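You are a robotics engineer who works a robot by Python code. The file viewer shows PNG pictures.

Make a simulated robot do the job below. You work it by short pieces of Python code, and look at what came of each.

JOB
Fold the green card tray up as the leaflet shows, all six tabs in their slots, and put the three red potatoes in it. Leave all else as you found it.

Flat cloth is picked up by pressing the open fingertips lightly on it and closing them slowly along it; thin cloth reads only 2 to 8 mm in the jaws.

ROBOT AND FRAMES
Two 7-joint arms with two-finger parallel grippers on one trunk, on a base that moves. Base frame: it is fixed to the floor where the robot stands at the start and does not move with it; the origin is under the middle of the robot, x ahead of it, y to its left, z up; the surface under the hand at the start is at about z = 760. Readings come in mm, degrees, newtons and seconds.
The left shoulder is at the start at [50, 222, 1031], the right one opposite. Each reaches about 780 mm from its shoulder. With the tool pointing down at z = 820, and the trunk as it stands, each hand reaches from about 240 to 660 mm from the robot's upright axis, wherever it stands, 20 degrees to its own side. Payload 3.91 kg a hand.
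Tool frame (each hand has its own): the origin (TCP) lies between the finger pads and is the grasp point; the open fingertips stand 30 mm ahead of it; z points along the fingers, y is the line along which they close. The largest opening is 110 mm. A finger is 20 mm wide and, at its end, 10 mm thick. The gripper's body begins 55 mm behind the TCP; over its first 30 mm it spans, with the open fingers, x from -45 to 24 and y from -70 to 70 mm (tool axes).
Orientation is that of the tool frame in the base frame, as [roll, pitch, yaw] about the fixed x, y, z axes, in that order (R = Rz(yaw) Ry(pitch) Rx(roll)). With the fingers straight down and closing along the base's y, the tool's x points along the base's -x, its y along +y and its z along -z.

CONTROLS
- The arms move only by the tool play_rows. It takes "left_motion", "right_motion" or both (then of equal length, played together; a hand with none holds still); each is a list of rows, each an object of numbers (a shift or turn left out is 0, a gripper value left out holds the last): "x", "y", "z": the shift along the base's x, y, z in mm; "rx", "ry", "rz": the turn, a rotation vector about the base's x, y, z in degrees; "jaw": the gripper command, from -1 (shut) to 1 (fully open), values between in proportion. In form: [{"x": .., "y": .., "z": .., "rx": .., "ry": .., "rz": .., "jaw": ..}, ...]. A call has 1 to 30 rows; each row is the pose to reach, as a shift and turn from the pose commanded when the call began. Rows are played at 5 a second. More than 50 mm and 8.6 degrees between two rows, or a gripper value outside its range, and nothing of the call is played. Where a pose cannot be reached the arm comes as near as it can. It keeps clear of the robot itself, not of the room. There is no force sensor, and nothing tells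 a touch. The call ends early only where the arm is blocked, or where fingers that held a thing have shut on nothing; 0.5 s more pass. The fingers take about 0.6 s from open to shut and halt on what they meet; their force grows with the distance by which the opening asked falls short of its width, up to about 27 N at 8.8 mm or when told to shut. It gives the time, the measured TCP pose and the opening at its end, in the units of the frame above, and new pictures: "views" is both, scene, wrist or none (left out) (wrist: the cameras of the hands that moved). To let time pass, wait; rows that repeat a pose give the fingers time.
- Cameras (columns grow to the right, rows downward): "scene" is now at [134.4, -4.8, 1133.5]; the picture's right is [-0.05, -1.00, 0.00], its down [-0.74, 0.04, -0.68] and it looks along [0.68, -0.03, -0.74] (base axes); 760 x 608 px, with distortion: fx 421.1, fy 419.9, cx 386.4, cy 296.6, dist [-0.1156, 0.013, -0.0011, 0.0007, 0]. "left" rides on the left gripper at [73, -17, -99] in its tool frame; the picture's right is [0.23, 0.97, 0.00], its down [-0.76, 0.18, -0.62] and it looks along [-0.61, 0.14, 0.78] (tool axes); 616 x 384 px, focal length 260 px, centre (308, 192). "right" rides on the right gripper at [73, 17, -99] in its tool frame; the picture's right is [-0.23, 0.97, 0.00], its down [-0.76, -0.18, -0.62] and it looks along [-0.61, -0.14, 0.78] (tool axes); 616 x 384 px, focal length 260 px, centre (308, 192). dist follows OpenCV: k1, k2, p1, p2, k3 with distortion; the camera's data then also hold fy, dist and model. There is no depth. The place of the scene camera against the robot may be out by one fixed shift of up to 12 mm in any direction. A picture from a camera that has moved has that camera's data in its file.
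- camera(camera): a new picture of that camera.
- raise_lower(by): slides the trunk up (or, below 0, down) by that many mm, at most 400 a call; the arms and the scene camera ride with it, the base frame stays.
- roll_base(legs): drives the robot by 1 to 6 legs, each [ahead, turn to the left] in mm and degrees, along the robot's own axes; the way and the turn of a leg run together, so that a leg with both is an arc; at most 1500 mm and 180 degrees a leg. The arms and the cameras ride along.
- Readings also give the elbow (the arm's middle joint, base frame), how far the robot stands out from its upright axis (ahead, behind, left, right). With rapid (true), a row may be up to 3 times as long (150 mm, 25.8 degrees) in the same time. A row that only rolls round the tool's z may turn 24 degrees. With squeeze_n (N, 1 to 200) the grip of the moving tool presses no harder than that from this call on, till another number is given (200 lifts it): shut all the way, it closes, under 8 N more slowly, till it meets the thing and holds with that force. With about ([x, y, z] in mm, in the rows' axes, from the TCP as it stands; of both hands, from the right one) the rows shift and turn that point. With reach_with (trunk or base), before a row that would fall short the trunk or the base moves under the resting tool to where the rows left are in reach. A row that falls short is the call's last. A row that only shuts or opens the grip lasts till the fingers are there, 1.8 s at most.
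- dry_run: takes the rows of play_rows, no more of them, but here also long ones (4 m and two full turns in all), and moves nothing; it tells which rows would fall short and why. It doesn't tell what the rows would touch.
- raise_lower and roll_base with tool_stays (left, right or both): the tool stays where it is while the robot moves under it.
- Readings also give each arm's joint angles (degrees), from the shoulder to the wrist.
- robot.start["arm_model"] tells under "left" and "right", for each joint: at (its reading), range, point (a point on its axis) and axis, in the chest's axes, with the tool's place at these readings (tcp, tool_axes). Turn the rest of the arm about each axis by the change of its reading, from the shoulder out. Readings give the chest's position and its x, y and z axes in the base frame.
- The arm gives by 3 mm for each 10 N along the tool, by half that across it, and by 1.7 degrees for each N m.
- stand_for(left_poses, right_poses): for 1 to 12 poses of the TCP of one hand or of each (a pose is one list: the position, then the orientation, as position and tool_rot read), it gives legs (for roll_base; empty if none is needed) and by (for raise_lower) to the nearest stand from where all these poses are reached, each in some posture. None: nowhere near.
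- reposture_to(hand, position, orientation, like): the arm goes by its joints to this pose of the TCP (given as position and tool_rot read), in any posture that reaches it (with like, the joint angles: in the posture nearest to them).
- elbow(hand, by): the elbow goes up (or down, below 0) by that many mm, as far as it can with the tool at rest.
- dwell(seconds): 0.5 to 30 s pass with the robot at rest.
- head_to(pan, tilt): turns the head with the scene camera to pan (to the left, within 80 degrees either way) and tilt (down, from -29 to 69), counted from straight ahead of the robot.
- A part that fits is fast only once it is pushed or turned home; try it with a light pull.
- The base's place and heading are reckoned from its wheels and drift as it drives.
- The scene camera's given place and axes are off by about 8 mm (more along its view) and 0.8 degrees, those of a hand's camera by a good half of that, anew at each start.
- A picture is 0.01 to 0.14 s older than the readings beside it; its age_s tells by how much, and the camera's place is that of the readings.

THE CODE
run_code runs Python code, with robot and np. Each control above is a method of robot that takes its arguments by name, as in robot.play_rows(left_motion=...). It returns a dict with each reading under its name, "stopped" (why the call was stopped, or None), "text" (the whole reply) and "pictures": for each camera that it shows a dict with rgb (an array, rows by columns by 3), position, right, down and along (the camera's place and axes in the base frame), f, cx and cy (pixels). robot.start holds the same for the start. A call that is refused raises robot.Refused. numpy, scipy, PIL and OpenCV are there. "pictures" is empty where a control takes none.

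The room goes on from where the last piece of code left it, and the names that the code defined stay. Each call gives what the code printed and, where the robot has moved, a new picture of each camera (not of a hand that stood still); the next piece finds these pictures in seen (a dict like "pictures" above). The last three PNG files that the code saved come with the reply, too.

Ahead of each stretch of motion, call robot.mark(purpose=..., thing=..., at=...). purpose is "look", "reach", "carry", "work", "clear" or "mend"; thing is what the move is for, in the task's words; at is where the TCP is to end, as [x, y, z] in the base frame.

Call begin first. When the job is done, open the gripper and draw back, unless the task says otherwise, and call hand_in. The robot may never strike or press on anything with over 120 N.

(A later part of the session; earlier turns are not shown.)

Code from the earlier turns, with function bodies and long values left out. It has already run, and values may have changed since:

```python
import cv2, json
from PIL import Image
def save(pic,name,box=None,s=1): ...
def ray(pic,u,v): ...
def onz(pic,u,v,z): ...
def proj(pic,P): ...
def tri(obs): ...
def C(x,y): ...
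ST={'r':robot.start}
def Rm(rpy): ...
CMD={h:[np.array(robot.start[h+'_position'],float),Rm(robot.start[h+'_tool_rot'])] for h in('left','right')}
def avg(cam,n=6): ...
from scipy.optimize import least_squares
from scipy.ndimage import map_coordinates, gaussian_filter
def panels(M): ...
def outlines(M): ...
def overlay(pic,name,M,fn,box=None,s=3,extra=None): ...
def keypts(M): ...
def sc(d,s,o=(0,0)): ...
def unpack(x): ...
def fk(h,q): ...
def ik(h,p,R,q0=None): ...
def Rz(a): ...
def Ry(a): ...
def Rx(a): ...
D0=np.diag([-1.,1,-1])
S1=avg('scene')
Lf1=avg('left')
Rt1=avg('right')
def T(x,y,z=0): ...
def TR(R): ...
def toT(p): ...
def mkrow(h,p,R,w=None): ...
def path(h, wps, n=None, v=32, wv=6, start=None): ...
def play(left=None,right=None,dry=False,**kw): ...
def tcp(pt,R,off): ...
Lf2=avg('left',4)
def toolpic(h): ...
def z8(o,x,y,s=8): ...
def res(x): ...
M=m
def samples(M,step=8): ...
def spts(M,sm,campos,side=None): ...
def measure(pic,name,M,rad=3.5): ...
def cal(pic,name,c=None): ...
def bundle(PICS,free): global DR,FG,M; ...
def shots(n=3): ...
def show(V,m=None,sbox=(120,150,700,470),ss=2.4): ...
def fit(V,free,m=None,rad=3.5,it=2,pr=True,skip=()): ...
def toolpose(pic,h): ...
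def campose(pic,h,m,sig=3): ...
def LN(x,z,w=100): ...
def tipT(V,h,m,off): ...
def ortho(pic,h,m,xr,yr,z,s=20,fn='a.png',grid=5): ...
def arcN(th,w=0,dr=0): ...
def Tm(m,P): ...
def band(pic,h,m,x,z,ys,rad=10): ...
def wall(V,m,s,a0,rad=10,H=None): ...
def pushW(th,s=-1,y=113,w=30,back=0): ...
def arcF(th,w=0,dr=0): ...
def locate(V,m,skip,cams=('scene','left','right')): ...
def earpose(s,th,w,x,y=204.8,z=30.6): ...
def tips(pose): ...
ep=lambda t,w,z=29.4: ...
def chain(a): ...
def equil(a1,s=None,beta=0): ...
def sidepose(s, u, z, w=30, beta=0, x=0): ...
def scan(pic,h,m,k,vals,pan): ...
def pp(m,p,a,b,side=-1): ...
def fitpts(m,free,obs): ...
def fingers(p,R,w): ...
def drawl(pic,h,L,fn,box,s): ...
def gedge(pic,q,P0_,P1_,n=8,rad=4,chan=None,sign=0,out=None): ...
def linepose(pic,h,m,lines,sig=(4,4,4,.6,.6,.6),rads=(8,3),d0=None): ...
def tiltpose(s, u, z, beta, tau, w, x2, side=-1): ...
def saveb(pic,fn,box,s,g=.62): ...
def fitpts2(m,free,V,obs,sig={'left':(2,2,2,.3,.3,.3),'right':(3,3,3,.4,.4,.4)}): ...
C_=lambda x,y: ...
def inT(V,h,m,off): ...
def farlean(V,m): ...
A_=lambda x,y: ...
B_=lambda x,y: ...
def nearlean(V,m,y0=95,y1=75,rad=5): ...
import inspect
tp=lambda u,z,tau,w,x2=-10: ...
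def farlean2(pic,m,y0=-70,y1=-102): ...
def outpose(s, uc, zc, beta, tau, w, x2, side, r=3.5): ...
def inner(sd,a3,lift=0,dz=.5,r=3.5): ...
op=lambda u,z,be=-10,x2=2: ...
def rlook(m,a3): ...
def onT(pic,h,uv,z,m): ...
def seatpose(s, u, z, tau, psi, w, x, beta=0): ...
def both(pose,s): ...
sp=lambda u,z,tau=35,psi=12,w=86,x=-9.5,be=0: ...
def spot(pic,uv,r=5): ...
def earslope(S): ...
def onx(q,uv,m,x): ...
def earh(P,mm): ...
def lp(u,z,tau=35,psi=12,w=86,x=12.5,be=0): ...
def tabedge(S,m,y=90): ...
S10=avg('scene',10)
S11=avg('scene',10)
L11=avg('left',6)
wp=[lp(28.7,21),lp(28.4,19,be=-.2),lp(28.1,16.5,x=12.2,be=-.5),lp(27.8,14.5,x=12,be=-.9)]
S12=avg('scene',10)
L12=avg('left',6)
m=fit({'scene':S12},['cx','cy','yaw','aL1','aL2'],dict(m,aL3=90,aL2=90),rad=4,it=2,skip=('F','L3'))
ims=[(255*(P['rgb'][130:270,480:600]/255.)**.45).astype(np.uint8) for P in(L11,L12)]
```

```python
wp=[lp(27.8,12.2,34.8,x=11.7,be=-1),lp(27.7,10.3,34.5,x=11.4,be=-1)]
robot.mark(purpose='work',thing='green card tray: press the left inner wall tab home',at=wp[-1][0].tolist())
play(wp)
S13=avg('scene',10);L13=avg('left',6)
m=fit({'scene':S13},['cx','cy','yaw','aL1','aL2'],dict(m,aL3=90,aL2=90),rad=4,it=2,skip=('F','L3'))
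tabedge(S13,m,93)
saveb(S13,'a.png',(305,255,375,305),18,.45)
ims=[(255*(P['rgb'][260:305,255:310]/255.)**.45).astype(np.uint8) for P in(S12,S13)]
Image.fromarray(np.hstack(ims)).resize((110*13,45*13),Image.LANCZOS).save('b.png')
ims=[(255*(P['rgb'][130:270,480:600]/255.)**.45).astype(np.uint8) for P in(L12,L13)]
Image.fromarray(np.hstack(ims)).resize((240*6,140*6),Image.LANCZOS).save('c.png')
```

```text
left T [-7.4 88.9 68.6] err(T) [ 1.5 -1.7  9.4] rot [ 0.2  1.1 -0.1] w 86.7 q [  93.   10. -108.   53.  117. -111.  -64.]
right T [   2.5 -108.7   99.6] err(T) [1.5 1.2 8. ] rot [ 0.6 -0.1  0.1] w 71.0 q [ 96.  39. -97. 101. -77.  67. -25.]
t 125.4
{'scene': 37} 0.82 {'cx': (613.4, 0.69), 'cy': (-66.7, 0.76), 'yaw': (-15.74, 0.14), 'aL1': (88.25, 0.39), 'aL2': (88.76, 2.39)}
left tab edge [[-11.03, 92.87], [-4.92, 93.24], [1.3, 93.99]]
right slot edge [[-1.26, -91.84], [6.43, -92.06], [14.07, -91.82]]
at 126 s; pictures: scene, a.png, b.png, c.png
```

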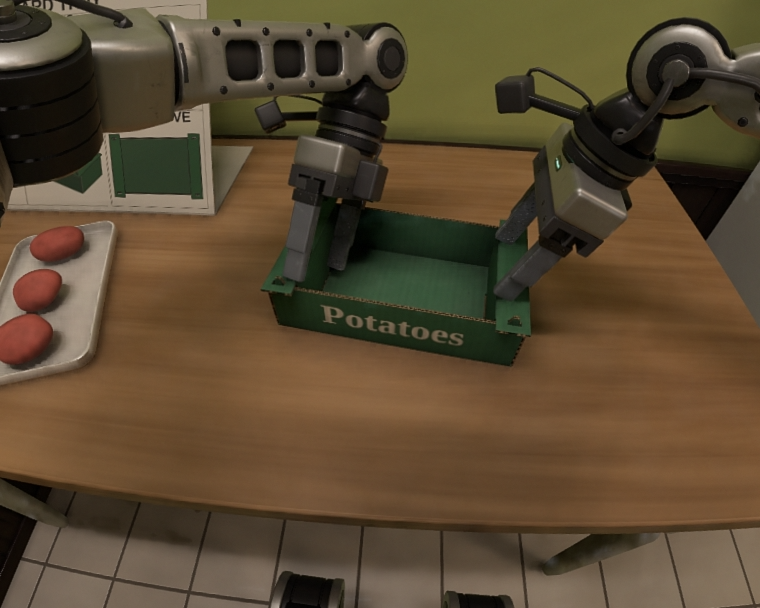

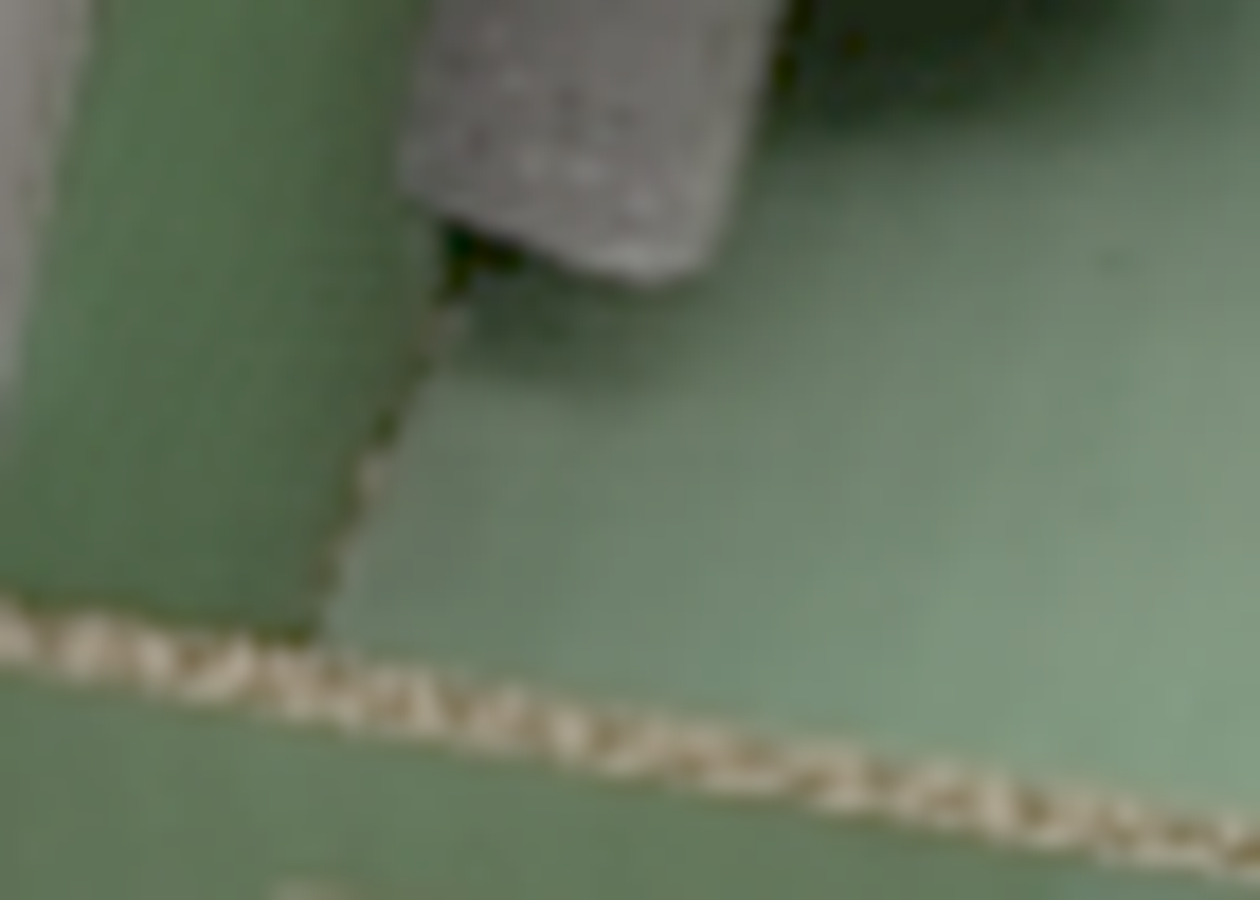

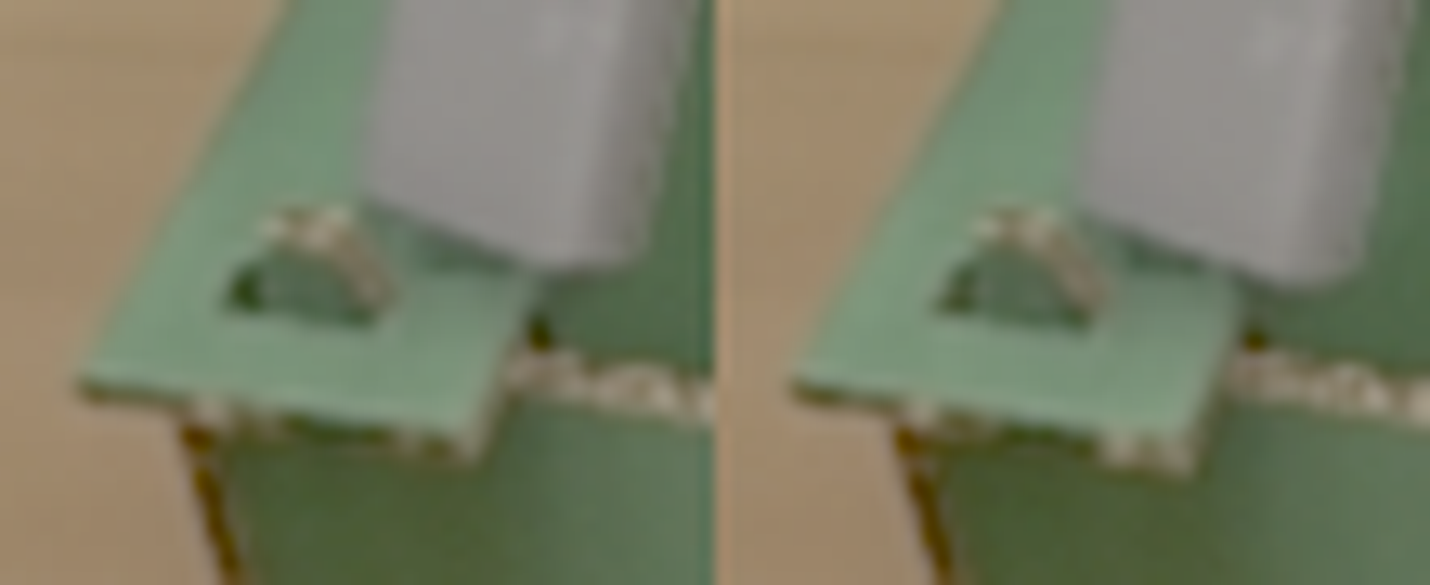

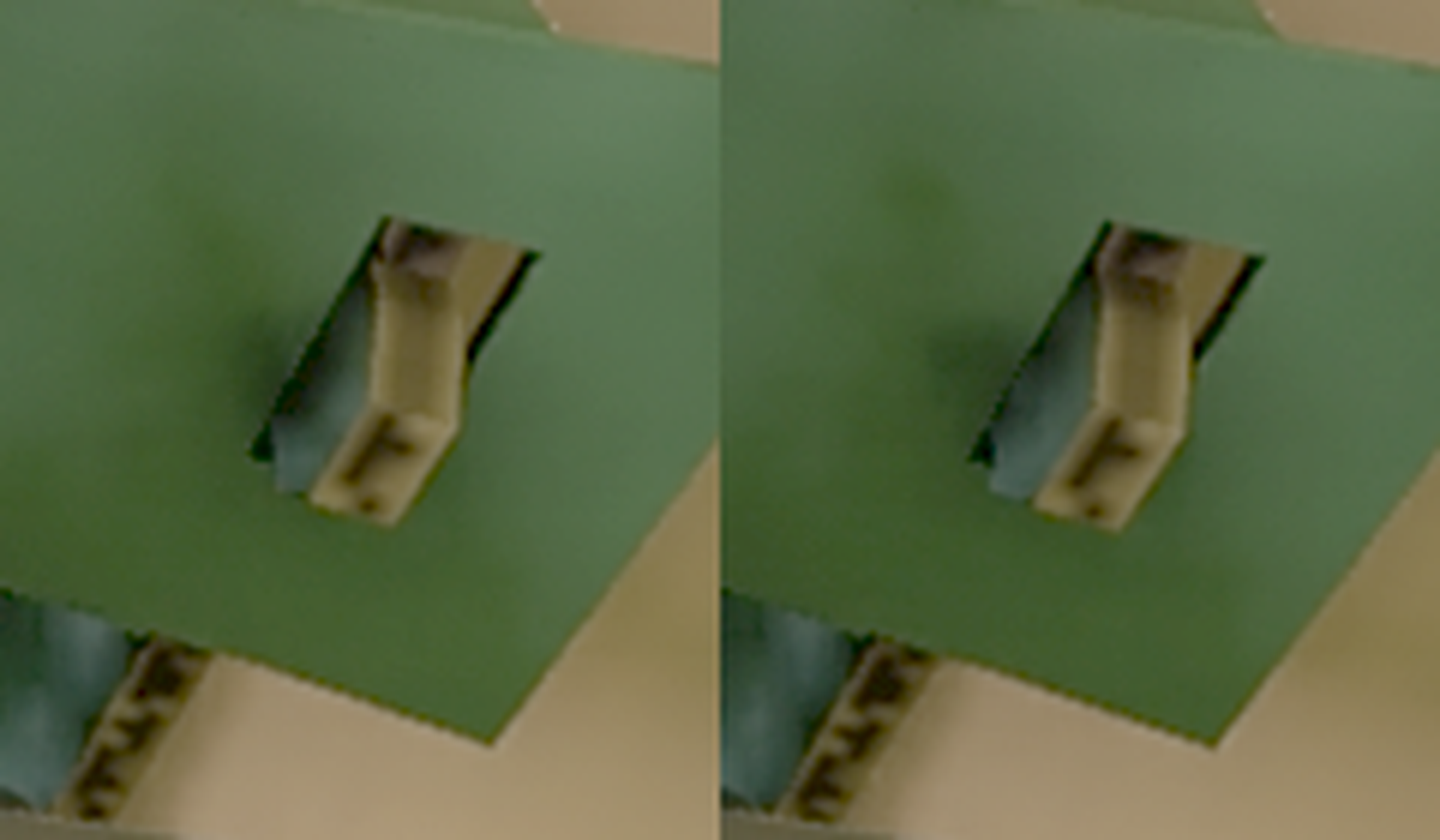

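```python
def earslopeL(S,m):
    q=cal(S,'scene');k=dict(m,aL1=88.5,aL2=90)
    o=gedge(S,q,pp(k,'L2',-80.8,1.5),pp(k,'L2',-80.8,28.5),9,3,(.5,-1,0),0,np.array([0,0,-1.]));U=np.array([a[1] for a in o]);c=np.polyfit(U[:,0],U[:,1],1)
    out=[]
    for a2 in(91.5,89.5,87.5):
        k['aL2']=a2;A,B=proj(q,pp(k,'L2',-80.8,30))[0],proj(q,pp(k,'L2',-80.8,0))[0];out.append(((B[1]-A[1])/(B[0]-A[0])).round(3))
    print(c[0].round(3),np.std(U[:,1]-np.polyval(c,U[:,0])).round(2),'model flat,1mm,2mm',np.array(out).tolist())
for S in(S11,S12,S13): earslopeL(S,m)
P6=lambda x,y,o=0:np.array([480+(x-o)/6-.5,130+y/6-.5])
for nm,P,o,pts in(('L11',L11,0,[(395,187),(558,215),(262,428),(505,712),(378,374),(470,392),(403,494),(320,470)]),('L12',L12,0,[(385,215),(542,252),(247,457),(493,745),(372,405),(461,425),(394,527),(308,502)]),('L13',L13,720,[(1108,220),(1267,256),(967,462),(1216,748),(1098,408),(1188,429),(1120,533),(1033,507)])):
    ks=[('L2',67.1,7.3),('L2',72.75,7.3),('L2',67.1,19.8),('L2',80.84,30),('F',113.7,75.9,1),('F',113.7,75.9,-1),('F',108.3,75.9,-1),('F',108.3,75.9,1)]
    W={'left':dict(P)};fitpts2(dict(m,aF=90),['aL1','aL2'],W,[('left',k,P6(*uv,o)) for k,uv in zip(ks,pts)])
```

```text
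0.115 0.13 model flat,1mm,2mm [0.174, 0.15, 0.125]
0.151 0.06 model flat,1mm,2mm [0.174, 0.15, 0.125]
0.165 0.11 model flat,1mm,2mm [0.174, 0.15, 0.125]
{'aL1': (88.81, 0.12), 'aL2': (83.67, 0.92)} d [ 0.6  0.1 -1.2 -0.1  0.  -0. ] res px [-0.1 -0.6 -0.6  0.7  0.1 -0.5  0.1  0.1  0.8 -0.7  0.   0.2 -0.2  0.2 -0.1  0.2]
{'aL1': (88.95, 0.12), 'aL2': (85.65, 0.95)} d [ 0.3  1.4 -2.  -0.1  0.1 -0. ] res px [-0.6  0.   0.1  0.1  0.3 -0.3  0.   0.1  0.1 -0.8  0.  -0.  -0.2  0.3  0.1  0.2]
{'aL1': (89.07, 0.13), 'aL2': (86.92, 0.97)} d [ 0.4  0.6 -1.4 -0.1  0.1  0. ] res px [-0.6 -0.1  0.   0.2  0.5 -0.4 -0.   0.2  0.  -0.6  0.1  0.  -0.2  0.3  0.1  0.2]
at 126 s; pictures: none, as the robot has not moved
```

```python
saveb(S13,'a.png',(0,190,180,400),5,.7);saveb(Lf1,'b.png',(0,0,616,384),2.2,.7);saveb(robot.start['pictures']['scene'],'c.png',(0,0,760,608),1.8,.8)
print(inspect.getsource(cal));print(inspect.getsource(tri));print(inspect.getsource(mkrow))
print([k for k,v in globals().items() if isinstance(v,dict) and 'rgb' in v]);print(ST['r']['text'])
```

```text
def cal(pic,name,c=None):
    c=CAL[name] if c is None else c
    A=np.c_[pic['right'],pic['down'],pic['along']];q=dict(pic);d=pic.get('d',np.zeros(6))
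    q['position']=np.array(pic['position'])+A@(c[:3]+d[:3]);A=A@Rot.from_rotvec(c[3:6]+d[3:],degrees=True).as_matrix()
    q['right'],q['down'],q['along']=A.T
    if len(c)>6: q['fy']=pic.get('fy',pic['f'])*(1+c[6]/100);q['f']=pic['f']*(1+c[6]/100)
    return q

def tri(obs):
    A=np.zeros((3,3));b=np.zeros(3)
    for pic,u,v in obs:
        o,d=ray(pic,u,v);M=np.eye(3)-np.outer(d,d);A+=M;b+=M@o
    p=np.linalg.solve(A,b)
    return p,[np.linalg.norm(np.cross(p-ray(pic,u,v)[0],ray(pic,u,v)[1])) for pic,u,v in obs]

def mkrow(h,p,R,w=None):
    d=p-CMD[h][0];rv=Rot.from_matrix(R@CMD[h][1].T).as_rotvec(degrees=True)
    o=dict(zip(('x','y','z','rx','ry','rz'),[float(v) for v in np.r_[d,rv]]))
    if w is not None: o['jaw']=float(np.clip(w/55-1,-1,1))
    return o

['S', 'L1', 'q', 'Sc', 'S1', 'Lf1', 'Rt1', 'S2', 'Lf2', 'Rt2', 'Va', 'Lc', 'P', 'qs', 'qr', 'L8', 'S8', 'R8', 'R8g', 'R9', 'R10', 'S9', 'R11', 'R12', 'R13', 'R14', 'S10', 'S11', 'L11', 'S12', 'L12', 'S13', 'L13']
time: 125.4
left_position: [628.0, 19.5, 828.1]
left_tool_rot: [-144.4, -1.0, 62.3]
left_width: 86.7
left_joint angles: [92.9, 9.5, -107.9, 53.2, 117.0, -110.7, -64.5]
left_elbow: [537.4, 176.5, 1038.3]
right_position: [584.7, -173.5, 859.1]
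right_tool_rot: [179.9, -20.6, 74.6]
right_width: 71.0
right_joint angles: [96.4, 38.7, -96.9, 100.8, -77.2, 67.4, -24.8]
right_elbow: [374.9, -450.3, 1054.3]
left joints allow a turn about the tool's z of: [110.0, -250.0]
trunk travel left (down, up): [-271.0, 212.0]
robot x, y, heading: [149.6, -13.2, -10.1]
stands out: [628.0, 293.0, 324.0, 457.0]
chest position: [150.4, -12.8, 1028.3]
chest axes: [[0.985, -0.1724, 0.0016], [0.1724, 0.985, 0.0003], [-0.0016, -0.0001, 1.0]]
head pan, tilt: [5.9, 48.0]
at 126 s; pictures: a.png, b.png, c.png
```

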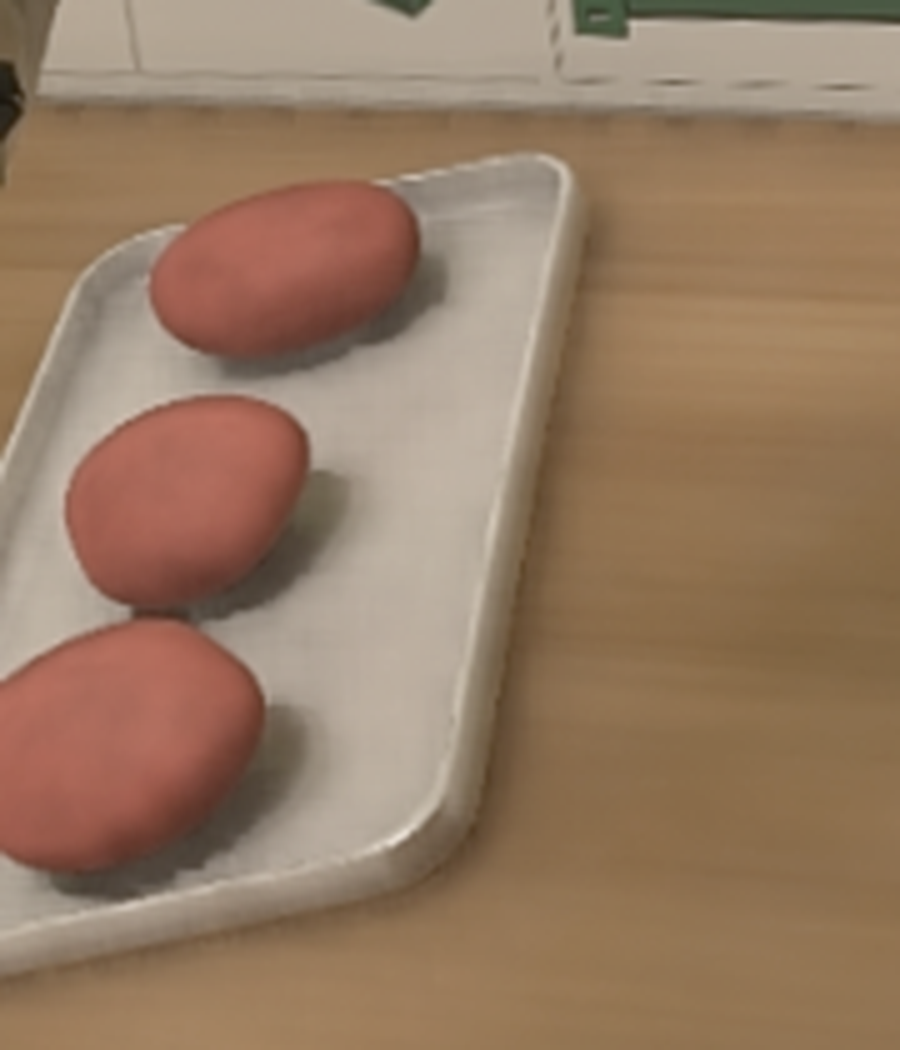

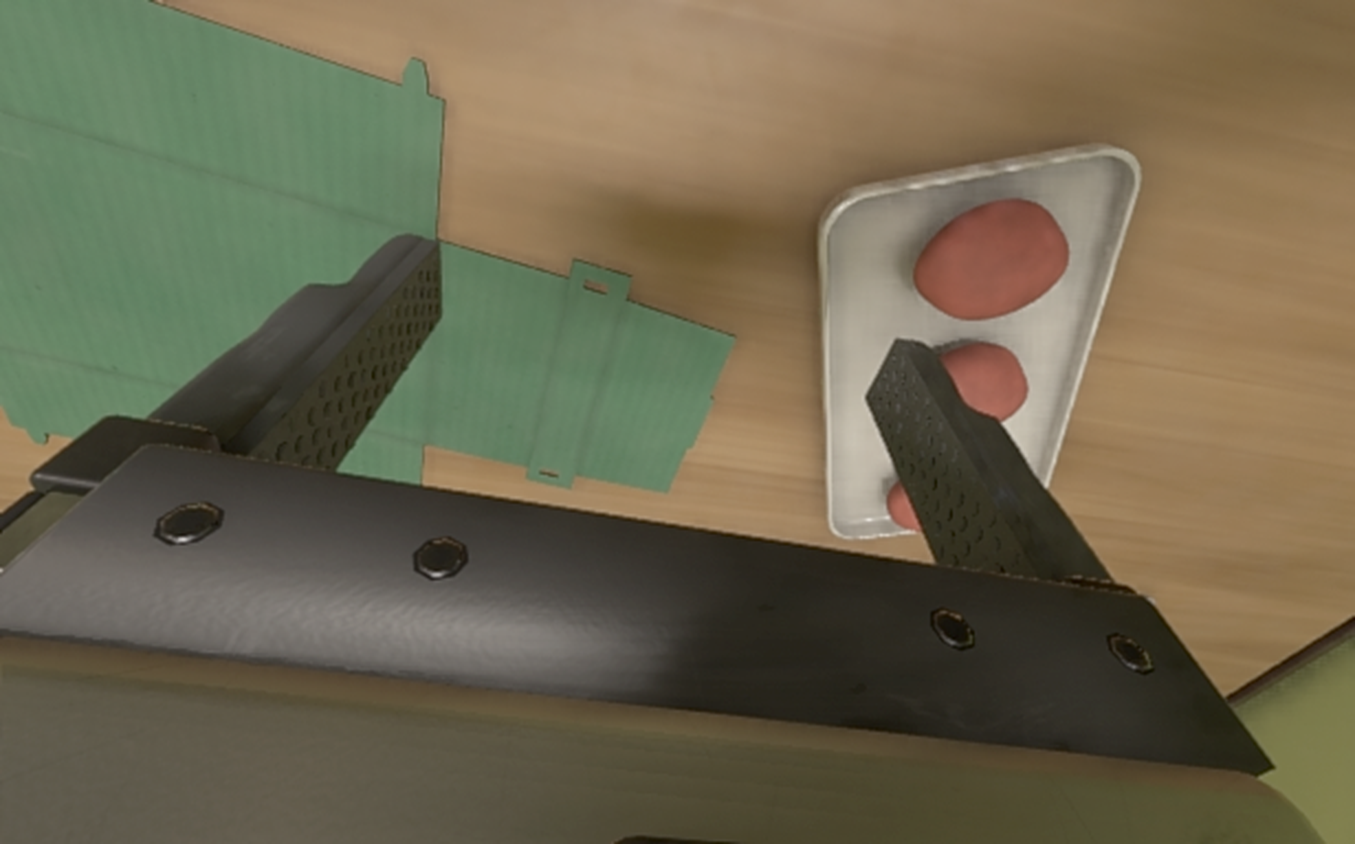

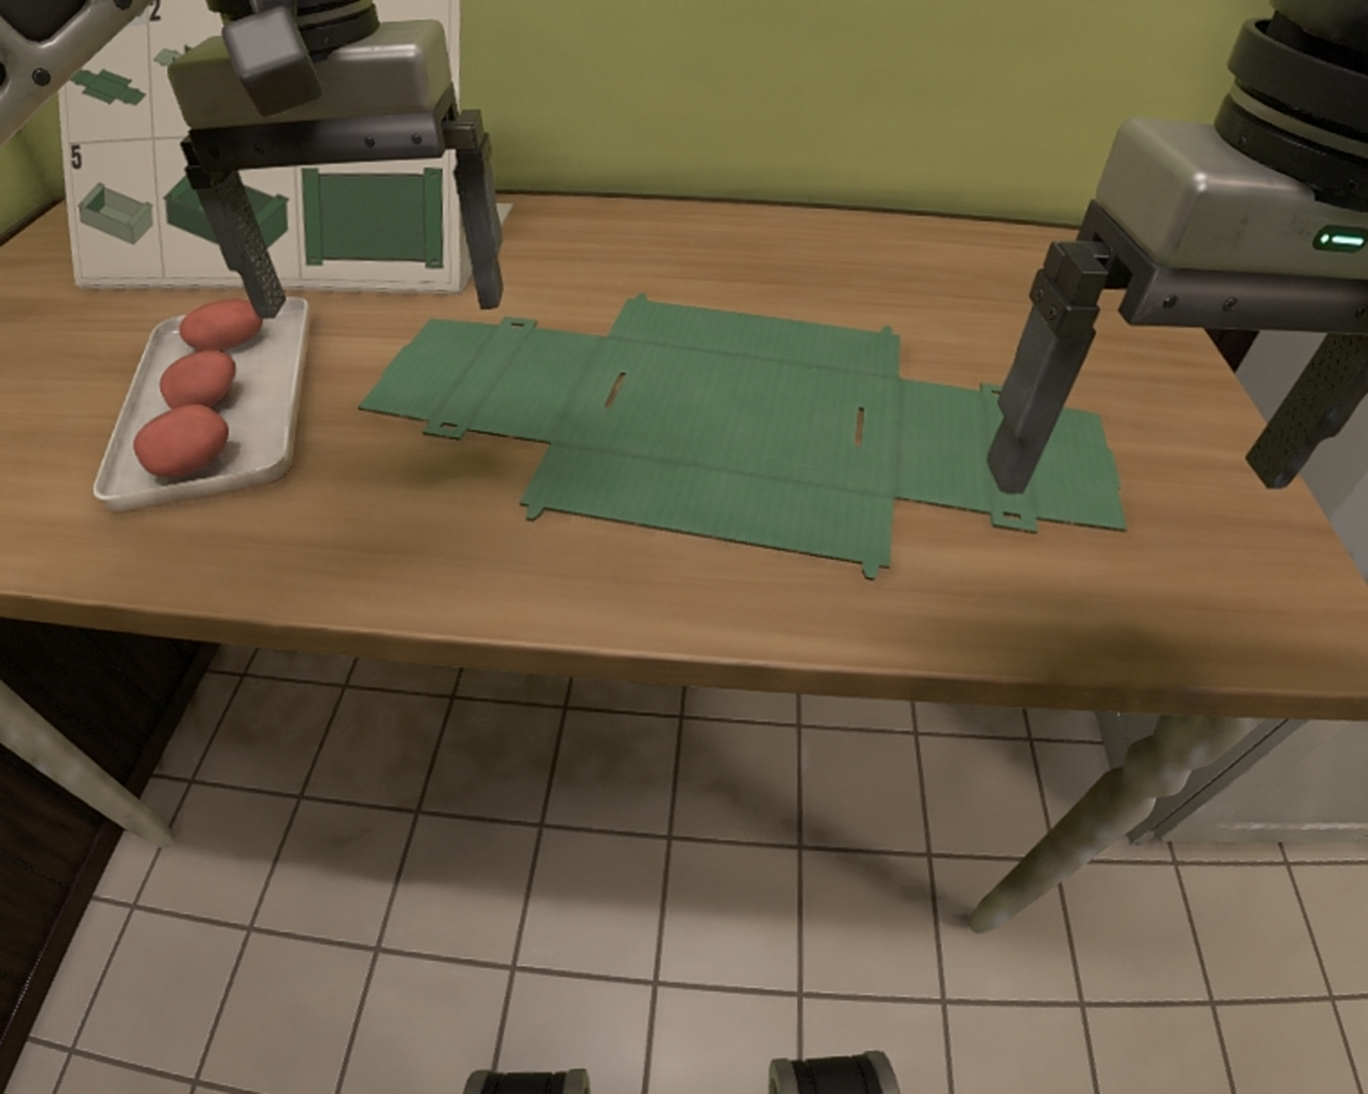

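```python
def redpts(pic):
    im=gaussian_filter(pic['rgb'].astype(float),(.6,.6,0));R_,G_,B_=im.transpose(2,0,1);sc=((R_-G_)-1.0*(G_-B_))/(R_+G_+B_+10)
    big=cv2.resize(sc,None,fx=4,fy=4,interpolation=cv2.INTER_CUBIC);mk=(big>.07).astype(np.uint8);cs,_=cv2.findContours(mk,cv2.RETR_EXTERNAL,cv2.CHAIN_APPROX_NONE);out=[]
    for c in cs:
        if cv2.contourArea(c)<16*150: continue
        c=(c[:,0].astype(float)+.5)/4-.5;t=np.roll(c,-6,0)-np.roll(c,6,0);n=np.c_[-t[:,1],t[:,0]]/(np.linalg.norm(t,axis=1)[:,None]+1e-9)
        if np.mean(((c-c.mean(0))*n).sum(1))<0: n=-n
        o=c+3*n;g=map_coordinates(G_,[o[:,1],o[:,0]],order=1);i=c-3*n;gi=map_coordinates(G_,[i[:,1],i[:,0]],order=1)
        ok=(g>gi*1.05)&(o[:,0]>1)&(o[:,1]>1)&(o[:,0]<im.shape[1]-2)&(o[:,1]<im.shape[0]-2);out.append(c[ok][::5])
    return np.concatenate(out) if out else np.zeros((0,2))
def rays(pic,cam,U):
    q=cal(pic,cam);return q['position'],np.array([ray(q,*u)[1] for u in U])
def edist(e,o,D):
    A=Rz(e[3]).T/np.array(e[4:7])[:,None];oo=A@(o-e[:3]);dd=D@A.T;dd/=np.linalg.norm(dd,axis=1)[:,None]
    return (np.linalg.norm(np.cross(oo,dd),axis=1)-1)*28
def fitpot(e0,OB,gate=(12,5,4)):
    e=np.array(e0,float)
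    for g in gate:
        sel=[(o,D[abs(edist(e,o,D))<g]) for o,D in OB]
        s=least_squares(lambda x:np.concatenate([edist(x,o,D)/np.sqrt(max(len(D),30)/30) for o,D in sel if len(D)]+[[(x[2]-x[6]-760.5)/.7,(x[6]-.86*x[5])/2.5]]),e,loss='soft_l1');e=s.x
    print(e.round(1).tolist(),[len(D) for o,D in sel],np.std(s.fun).round(2));return e
OB=[]
for P,c in((S13,'scene'),(S1,'scene'),(Lf1,'left'),(Lf2,'left'),(Rt1,'right')):
    U=redpts(P);print(c,len(U),np.round(P['position']))
    if len(U): OB.append(rays(P,c,U))
POT=[fitpot(e,OB) for e in([546,341,787,110,40,30,26],[621,358,785,110,34,28,24],[695,370,783,100,40,26,23])]
q=cal(S13,'scene')
for nm,uv in(('rim nr',(420/5,190+820/5)),('rim fr',(560/5,190+160/5)),('rim fl',(100/5,190+255/5))): print(nm,onz(q,*uv,776))
q1=cal(Lf1,'left')
for nm,uv in(('rim nr',(828/2.2,200/2.2)),('rim nl',(1130/2.2,155/2.2)),('rim fr',(833/2.2,532/2.2))): print(nm,onz(q1,*uv,776))
print('leaflet foot',onz(q,214,213,759),onz(q,10,210,759))
```

```text
scene 397 [ 283.  -26. 1131.]
scene 348 [ 285.  -26. 1130.]
left 216 [ 447.  194. 1041.]
left 0 [488. 105. 932.]
right 0 [ 397. -235. 1051.]
[552.3, 346.6, 782.2, 115.8, 32.0, 27.5, 21.7] [82, 87, 138] 0.49
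[634.9, 370.0, 778.2, 102.1, 26.7, 38.7, 18.8] [86, 90, 51] 1.03
[697.9, 375.1, 783.7, 48.4, 21.2, 38.5, 23.2] [92, 91, 25] 0.76
rim nr [535.7 268.6 776. ]
rim fr [753.6 318.9 776. ]
rim fl [725.  445.6 776. ]
rim nr [530.1 267.5 776. ]
rim nl [504.9 392.1 776. ]
rim fr [751.4 318.7 776. ]
leaflet foot [784.5 186.2 759. ] [825.5 531.8 759. ]
at 126 s; pictures: none, as the robot has not moved
```

```python
GRo=lambda a:Rz(a-90)@D0   # fingers down, closing along base direction a
hov=(np.array([551,346,868.]),GRo(25),78)
wl=[lp(31.5,18,35,12,86,12,2),lp(40,46,28,8,84,14,2),lp(37,88,17,-3,82,8,1),(np.array([585,170,895.]),Rz(8)@Ry(5)@Rz(-90)@D0,80),hov]
rl=path('left',wl,v=36)
wr=[sp(14,76,0,0,70,-34,20),sp(-25,125,0,0,80,-65,14),sp(-100,150,0,0,90,-150,5)]
rr=path('right',wr,11)
rr=[tuple(CMD['right'])]*2+rr
print(len(rl),len(rr))
for r_ in rl[:10]: print(*both(r_,1),round(r_[2]))
play(rl,rr,dry=True)
```

```text
18 13
[-56.6 110.   66.8] [11.9 93.7 17.5] 86
[-56.8 105.   75. ] [13.2 89.2 28.7] 85
[-58.6  97.7  83.4] [14.1 85.2 42.8] 84
[-61.6  94.1  92.8] [13.3 85.3 57. ] 83
[-65.   90.2 103.4] [11.8 86.1 72.7] 83
[-68.8  86.  111.1] [ 9.3 87.4 85.3] 82
[-74.1  86.2 112. ] [ 4.4 93.6 90.6] 82
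[-85.1 106.3 111.7] [ -7.  120.2  94.6] 81
[-100.3  140.7  111.1] [-23.2 161.1  98. ] 81
[-116.8  179.8  110.2] [-41.5 206.3 100.6] 80
every row is in reach
at 126 s; pictures: scene
```

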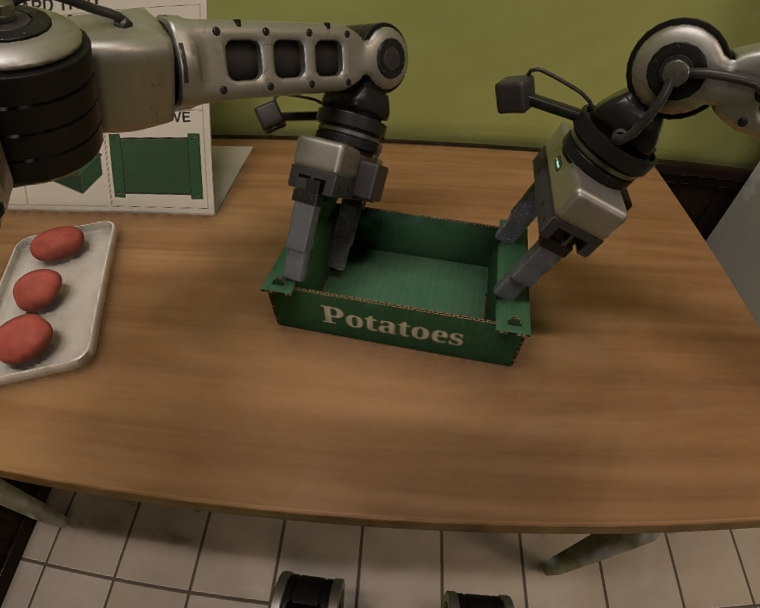

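```python
rl=path('left',wl[:3],9);rr=path('right',wr,9)
robot.mark(purpose='clear',thing='green card tray: let go',at=wl[2][0].tolist())
play(rl,rr)
S14=avg('scene',10);L14=avg('left',4);R15=avg('right',4)
m=fit({'scene':S14},['cx','cy','yaw','aL1','aL2','aR1','aR2'],dict(m,aL3=90,aL2=90),rad=4,it=3,skip=('F','L3'))
tabedge(S14,m,93);earslopeL(S14,m)
saveb(S14,'a.png',(245,175,555,375),4.5,.5);saveb(S14,'b.png',(305,245,375,305),16,.45)
```

```text
left T [-22.2  75.8 130. ] err(T) [-0.3 -1.3  1.2] rot [ 0.1  0.2 -0.2] w 83.9 q [ 104.   24. -103.   81.  118.  -95.  -38.]
right T [-104.6 -217.8  181.8] err(T) [ 0.4 -0.1  1. ] rot [-0.1  0.  -0.2] w 88.7 q [112.  56. -93. 126. -70.  91. -14.]
t 127.8
{'scene': 38} 0.73 {'cx': (613.17, 0.69), 'cy': (-66.68, 0.75), 'yaw': (-15.65, 0.14), 'aL1': (88.35, 0.38), 'aL2': (92.34, 2.38), 'aR1': (89.58, 0.27), 'aR2': (92.31, 1.51)}
left tab edge [[-11.07, 92.75], [-5.07, 92.75], [0.97, 92.87]]
right slot edge [[-1.27, -91.93], [6.4, -91.92], [14.08, -92.03]]
0.177 0.1 model flat,1mm,2mm [0.174, 0.149, 0.125]
at 128 s; pictures: scene, right, left, a.png, b.png
```

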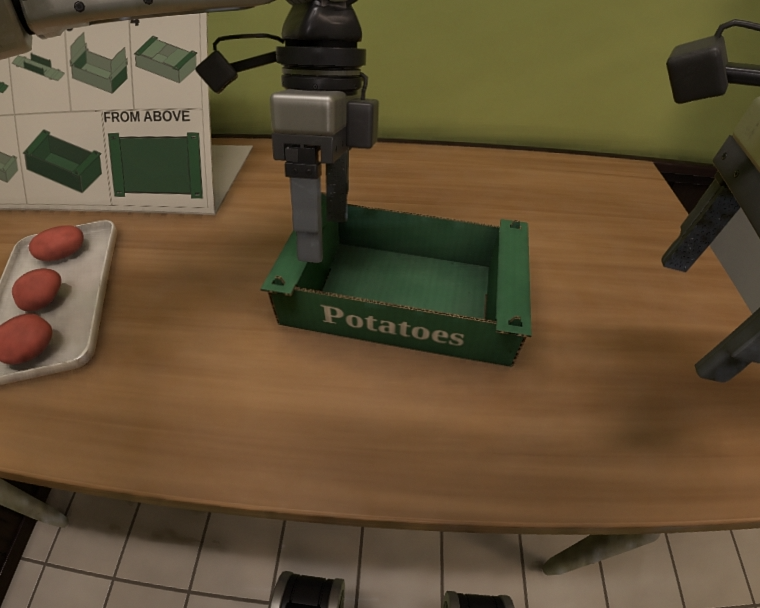

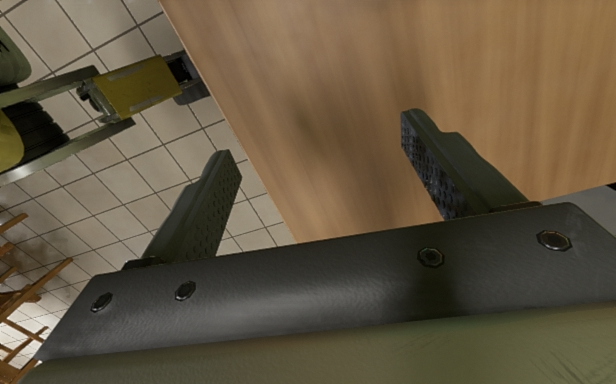

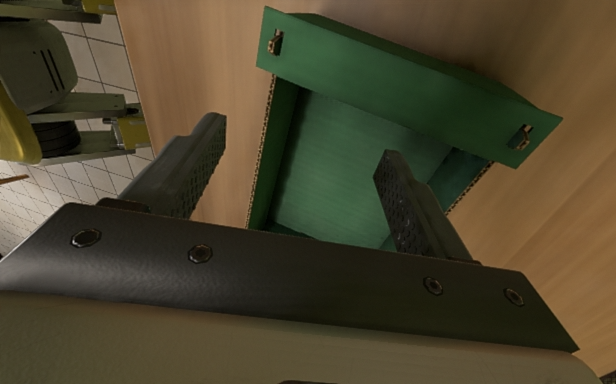

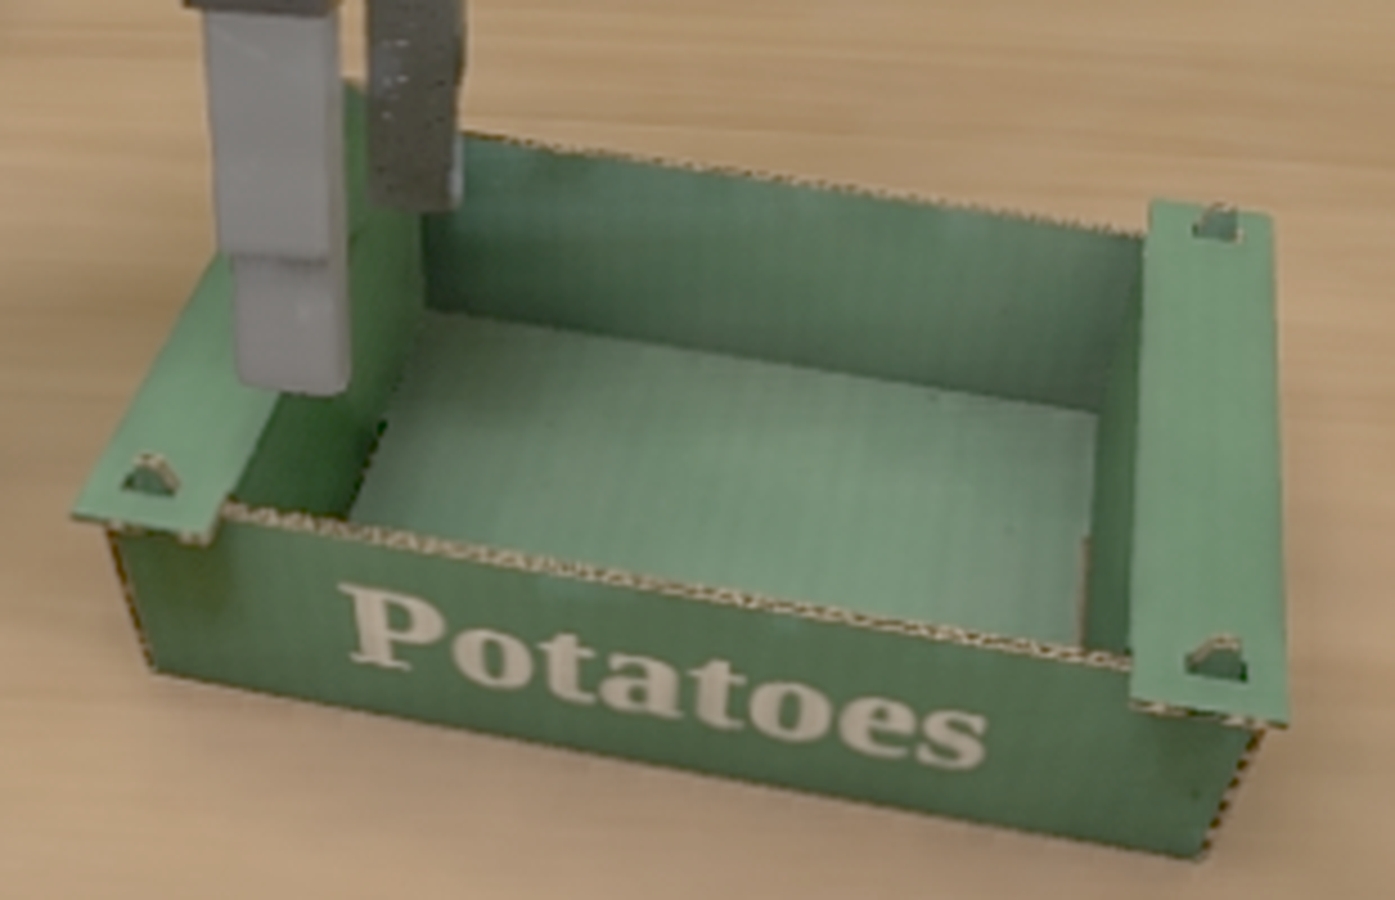

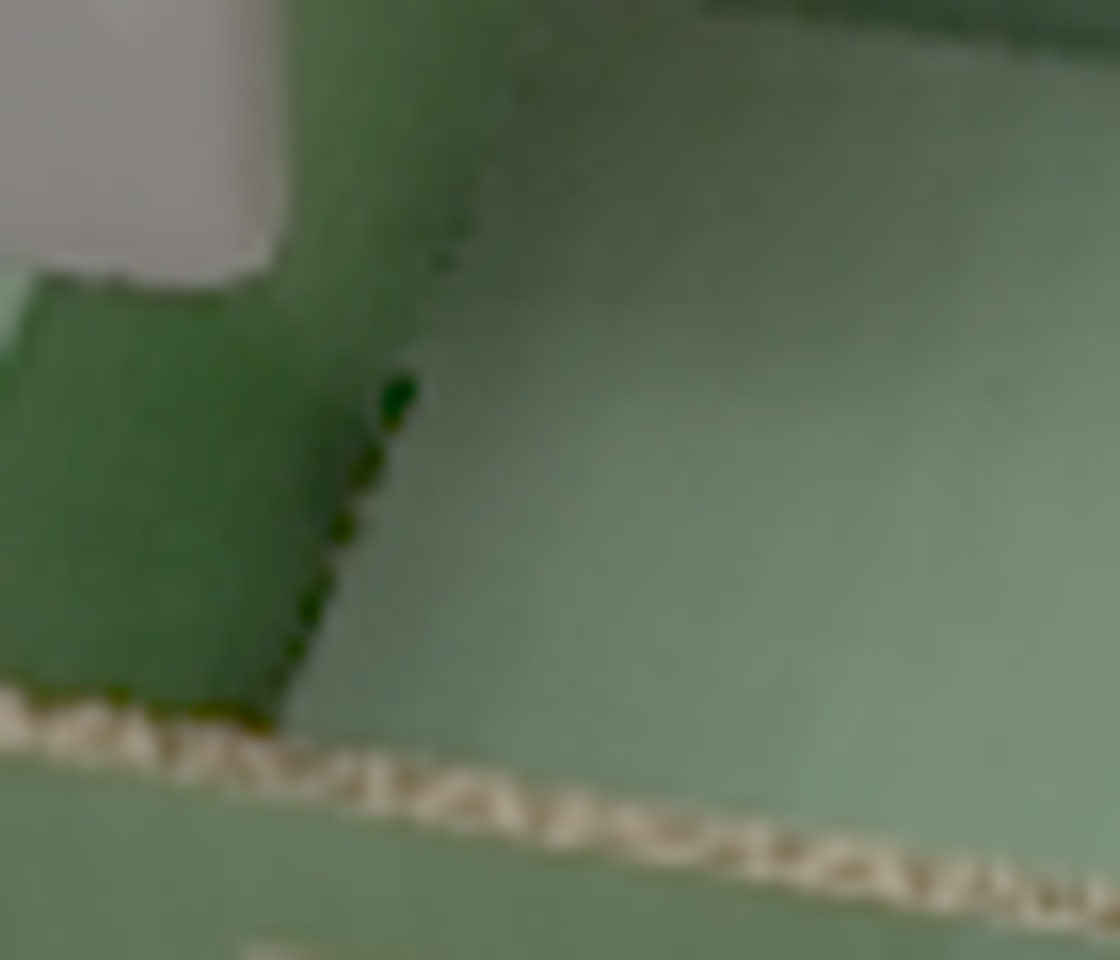

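```python
for k in('cx','cy','yaw'): M[k]=m[k]
robot.mark(purpose='reach',thing='first red potato',at=[551,346,794])
play(path('left',wl[3:],v=38))
Lp1=avg('left',3);Sp1=avg('scene',3)
U=redpts(Lp1);print(len(U));OB.append(rays(Lp1,'left',U))
POT=[fitpot(e,OB,(20,8,4)) for e in([552,346,782,115,33,28,22],[628,363,782,110,32,27,22],[697,372,781,110,35,24,21])]
saveb(Lp1,'a.png',(0,0,616,300),2.2,.7)
```

```text
left T [-170.3  380.2  107.9] err(T) [ 0.8 -0.4 -0.6] rot [-0.1 -0.2 -0.1] w 78.2 q [ 116.   92. -110.  115.   92.  -96.  -31.]
right T [-105.1 -220.1  181.4] err(T) [ 0.9 -0.4  0.6] rot [-0.1  0.1 -0.1] w 88.7 q [113.  56. -94. 125. -70.  90. -15.]
t 130.7
495
[552.1, 347.0, 782.3, 108.0, 33.3, 27.5, 21.5] [83, 88, 138, 204] 0.54
[637.5, 371.3, 777.0, 104.9, 28.4, 41.5, 16.4] [90, 95, 50, 110] 1.13
[704.1, 381.0, 779.4, 46.3, 29.8, 39.2, 19.3] [92, 90, 25, 110] 0.88
at 131 s; pictures: scene, left, a.png
```

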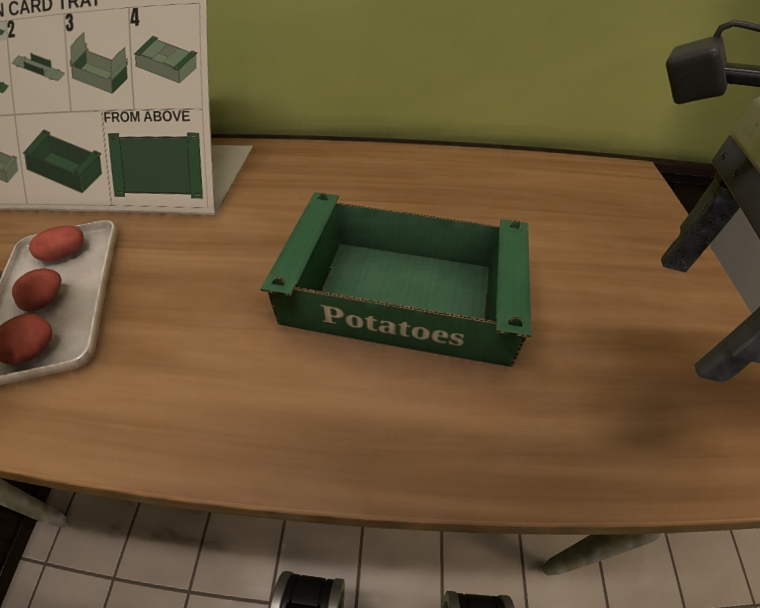

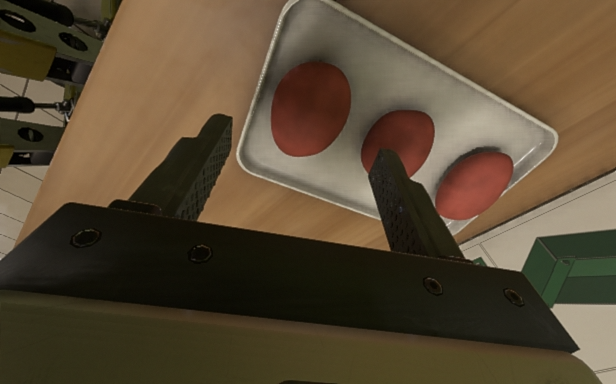

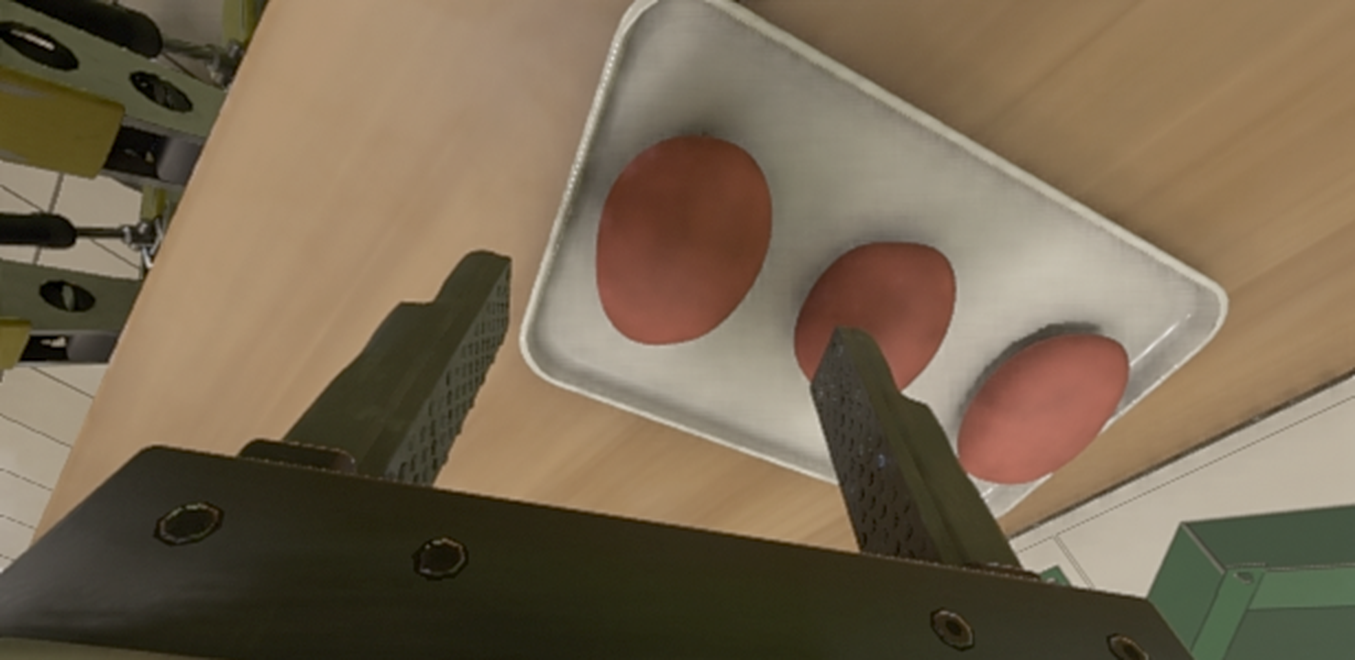

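```python
def redconts(pic):
    im=gaussian_filter(pic['rgb'].astype(float),(.5,.5,0));R_,G_,B_=im.transpose(2,0,1);sc=((R_-G_)-1.0*(G_-B_))/(R_+G_+B_+10)
    big=cv2.resize(sc,None,fx=4,fy=4,interpolation=cv2.INTER_CUBIC);mk=cv2.morphologyEx((big>.11).astype(np.uint8),cv2.MORPH_OPEN,cv2.getStructuringElement(cv2.MORPH_ELLIPSE,(31,31)));cs,_=cv2.findContours(mk,cv2.RETR_EXTERNAL,cv2.CHAIN_APPROX_NONE);out=[]
    for c in cs:
        if cv2.contourArea(c)<16*150: continue
        c=(c[:,0].astype(float)+.5)/4-.5;t=np.roll(c,-6,0)-np.roll(c,6,0);n=np.c_[-t[:,1],t[:,0]]/(np.linalg.norm(t,axis=1)[:,None]+1e-9)
        if np.mean(((c-c.mean(0))*n).sum(1))<0: n=-n
        o=c+3*n;g=map_coordinates(G_,[o[:,1],o[:,0]],order=1);i=c-3*n;gi=map_coordinates(G_,[i[:,1],i[:,0]],order=1)
        ok=(g>gi*1.1)&(o[:,0]>1)&(o[:,1]>1)&(o[:,0]<im.shape[1]-2)&(o[:,1]<im.shape[0]-2);out.append((c.mean(0),c[ok][::5]))
    return out
PO=[[],[],[]];C0=np.array([[552,347,782],[627,362,782],[700,376,781.]])
def addobs(P,cam,which=(0,1,2)):
    for c,U in redconts(P):
        o,d=rays(P,cam,[c]);ds=np.linalg.norm(np.cross(C0-o,d[0]),axis=1);k=np.argmin(ds)
        if len(U)>5 and ds[k]<35 and k in which: PO[k].append(rays(P,cam,U))
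for P,c in((S13,'scene'),(Lf1,'left'),(Lp1,'left')): addobs(P,c)
POT=[fitpot([*C0[k],110,34,26,22],PO[k],(20,6,4)) for k in range(3)]
q=cal(Lp1,'left');qs=cal(S13,'scene')
print('corner nr',tri([(q,527/2.2,362/2.2),(qs,420/5,190+820/5)]),'corner fl',tri([(q,1222/2.2,295/2.2),(qs,100/5,190+255/5)]))
for uv in[(610,70),(575,190),(540,295),(1190,365),(1130,410),(900,105),(750,445)]: print(onz(q,uv[0]/2.2,uv[1]/2.2,777))
```

```text
[552.1, 347.0, 782.7, 106.1, 33.3, 26.8, 20.7] [76, 136, 201] 0.42
[626.1, 365.6, 778.0, 103.0, 30.4, 25.9, 18.4] [50, 130] 0.53
[709.7, 380.0, 779.6, 109.3, 35.2, 24.8, 18.3] [103, 21, 125] 0.55
corner nr (array([536.4, 270.6, 773.6]), [np.float64(0.8400136127107309), np.float64(0.8400136127108561)]) corner fl (array([727.4, 450.7, 770.2]), [np.float64(3.070006336893469), np.float64(3.0700063368935884)])
[507.  373.6 777. ]
[516.3 339.7 777. ]
[525.3 301.2 777. ]
[737.  428.7 777. ]
[740.6 404.  777. ]
[578.  417.6 777. ]
[631.2 294.8 777. ]
at 131 s; pictures: none, as the robot has not moved
```

```python
for z in(770,773,776):
    a,b=onz(q,610/2.2,70/2.2,z),onz(q,540/2.2,295/2.2,z);n=np.cross(b-a,[0,0,1]);n/=np.linalg.norm(n)
    a2,b2=onz(q,1190/2.2,367/2.2,z),onz(q,1132/2.2,412/2.2,z);n2=np.cross(b2-a2,[0,0,1]);n2/=np.linalg.norm(n2)
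    print(z,[round(float((onz(qs,u/5-.4,190+v/5-.4,z)-a)@n),1) for u,v in((100,908),(200,885),(330,857))],round((POT[0][:3]-a)@n,1),'far',round(float((onz(qs,450/5-.4,190+168/5-.4,z)-a2)@n2),1),round((POT[2][:3]-a2)@n2,1))
from scipy.optimize import differential_evolution
th=np.linspace(0,2*np.pi,40,endpoint=False)
def shapes(k,x,y,a):
    c,s_=np.cos(np.radians(a)),np.sin(np.radians(a));Rr=np.array([[c,-s_],[s_,c]]);b,l=POT[k][5],POT[k][4]
    E=np.c_[b*np.cos(th),l*np.sin(th)]@Rr.T+[x,y]
    F=np.array([(sg*(b+5+t),v) for sg in(1,-1) for t in(0,7,15) for v in(-12,0,12)])@Rr.T+[x,y];return E,F,(np.array([x,y]),Rr,np.array([b,l]))
def clear(X):
    S_=[shapes(k,*X[3*k:3*k+3]) for k in range(3)];c=[]
    for k,(E,F,_) in enumerate(S_):
        P=np.r_[E,F];c+=[68.5-abs(P[:,0]).max(),93.5-abs(P[:,1]).max()]
        for j in range(k):
            o,Rr,ax=S_[j][2];c.append(((np.linalg.norm((P-o)@Rr/ax,axis=1)-1)*ax.mean()).min())
    return min(c)
r_=differential_evolution(lambda X:-clear(X)+.0008*((X[2::3]-32)**2).sum(),[(-30,30),(-65,-30),(-10,70),(-30,30),(-30,30),(-10,70),(-30,30),(30,65),(-10,70)],seed=1,maxiter=60,popsize=10,polish=False)
print(r_.x.reshape(3,3),clear(r_.x))
```

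```text
770 [-4.6, -4.5, -4.0] -37.5 far -2.9 45.0
773 [-1.8, -1.8, -1.2] -37.3 far -2.1 41.3
776 [1.0, 1.0, 1.5] -37.2 far -1.3 37.6
[[ 11.8 -54.2  21.6]
 [-30.    1.8  69.5]
 [ 16.3  50.6   1.3]] 6.86417836091772
at 131 s; pictures: none, as the robot has not moved
```

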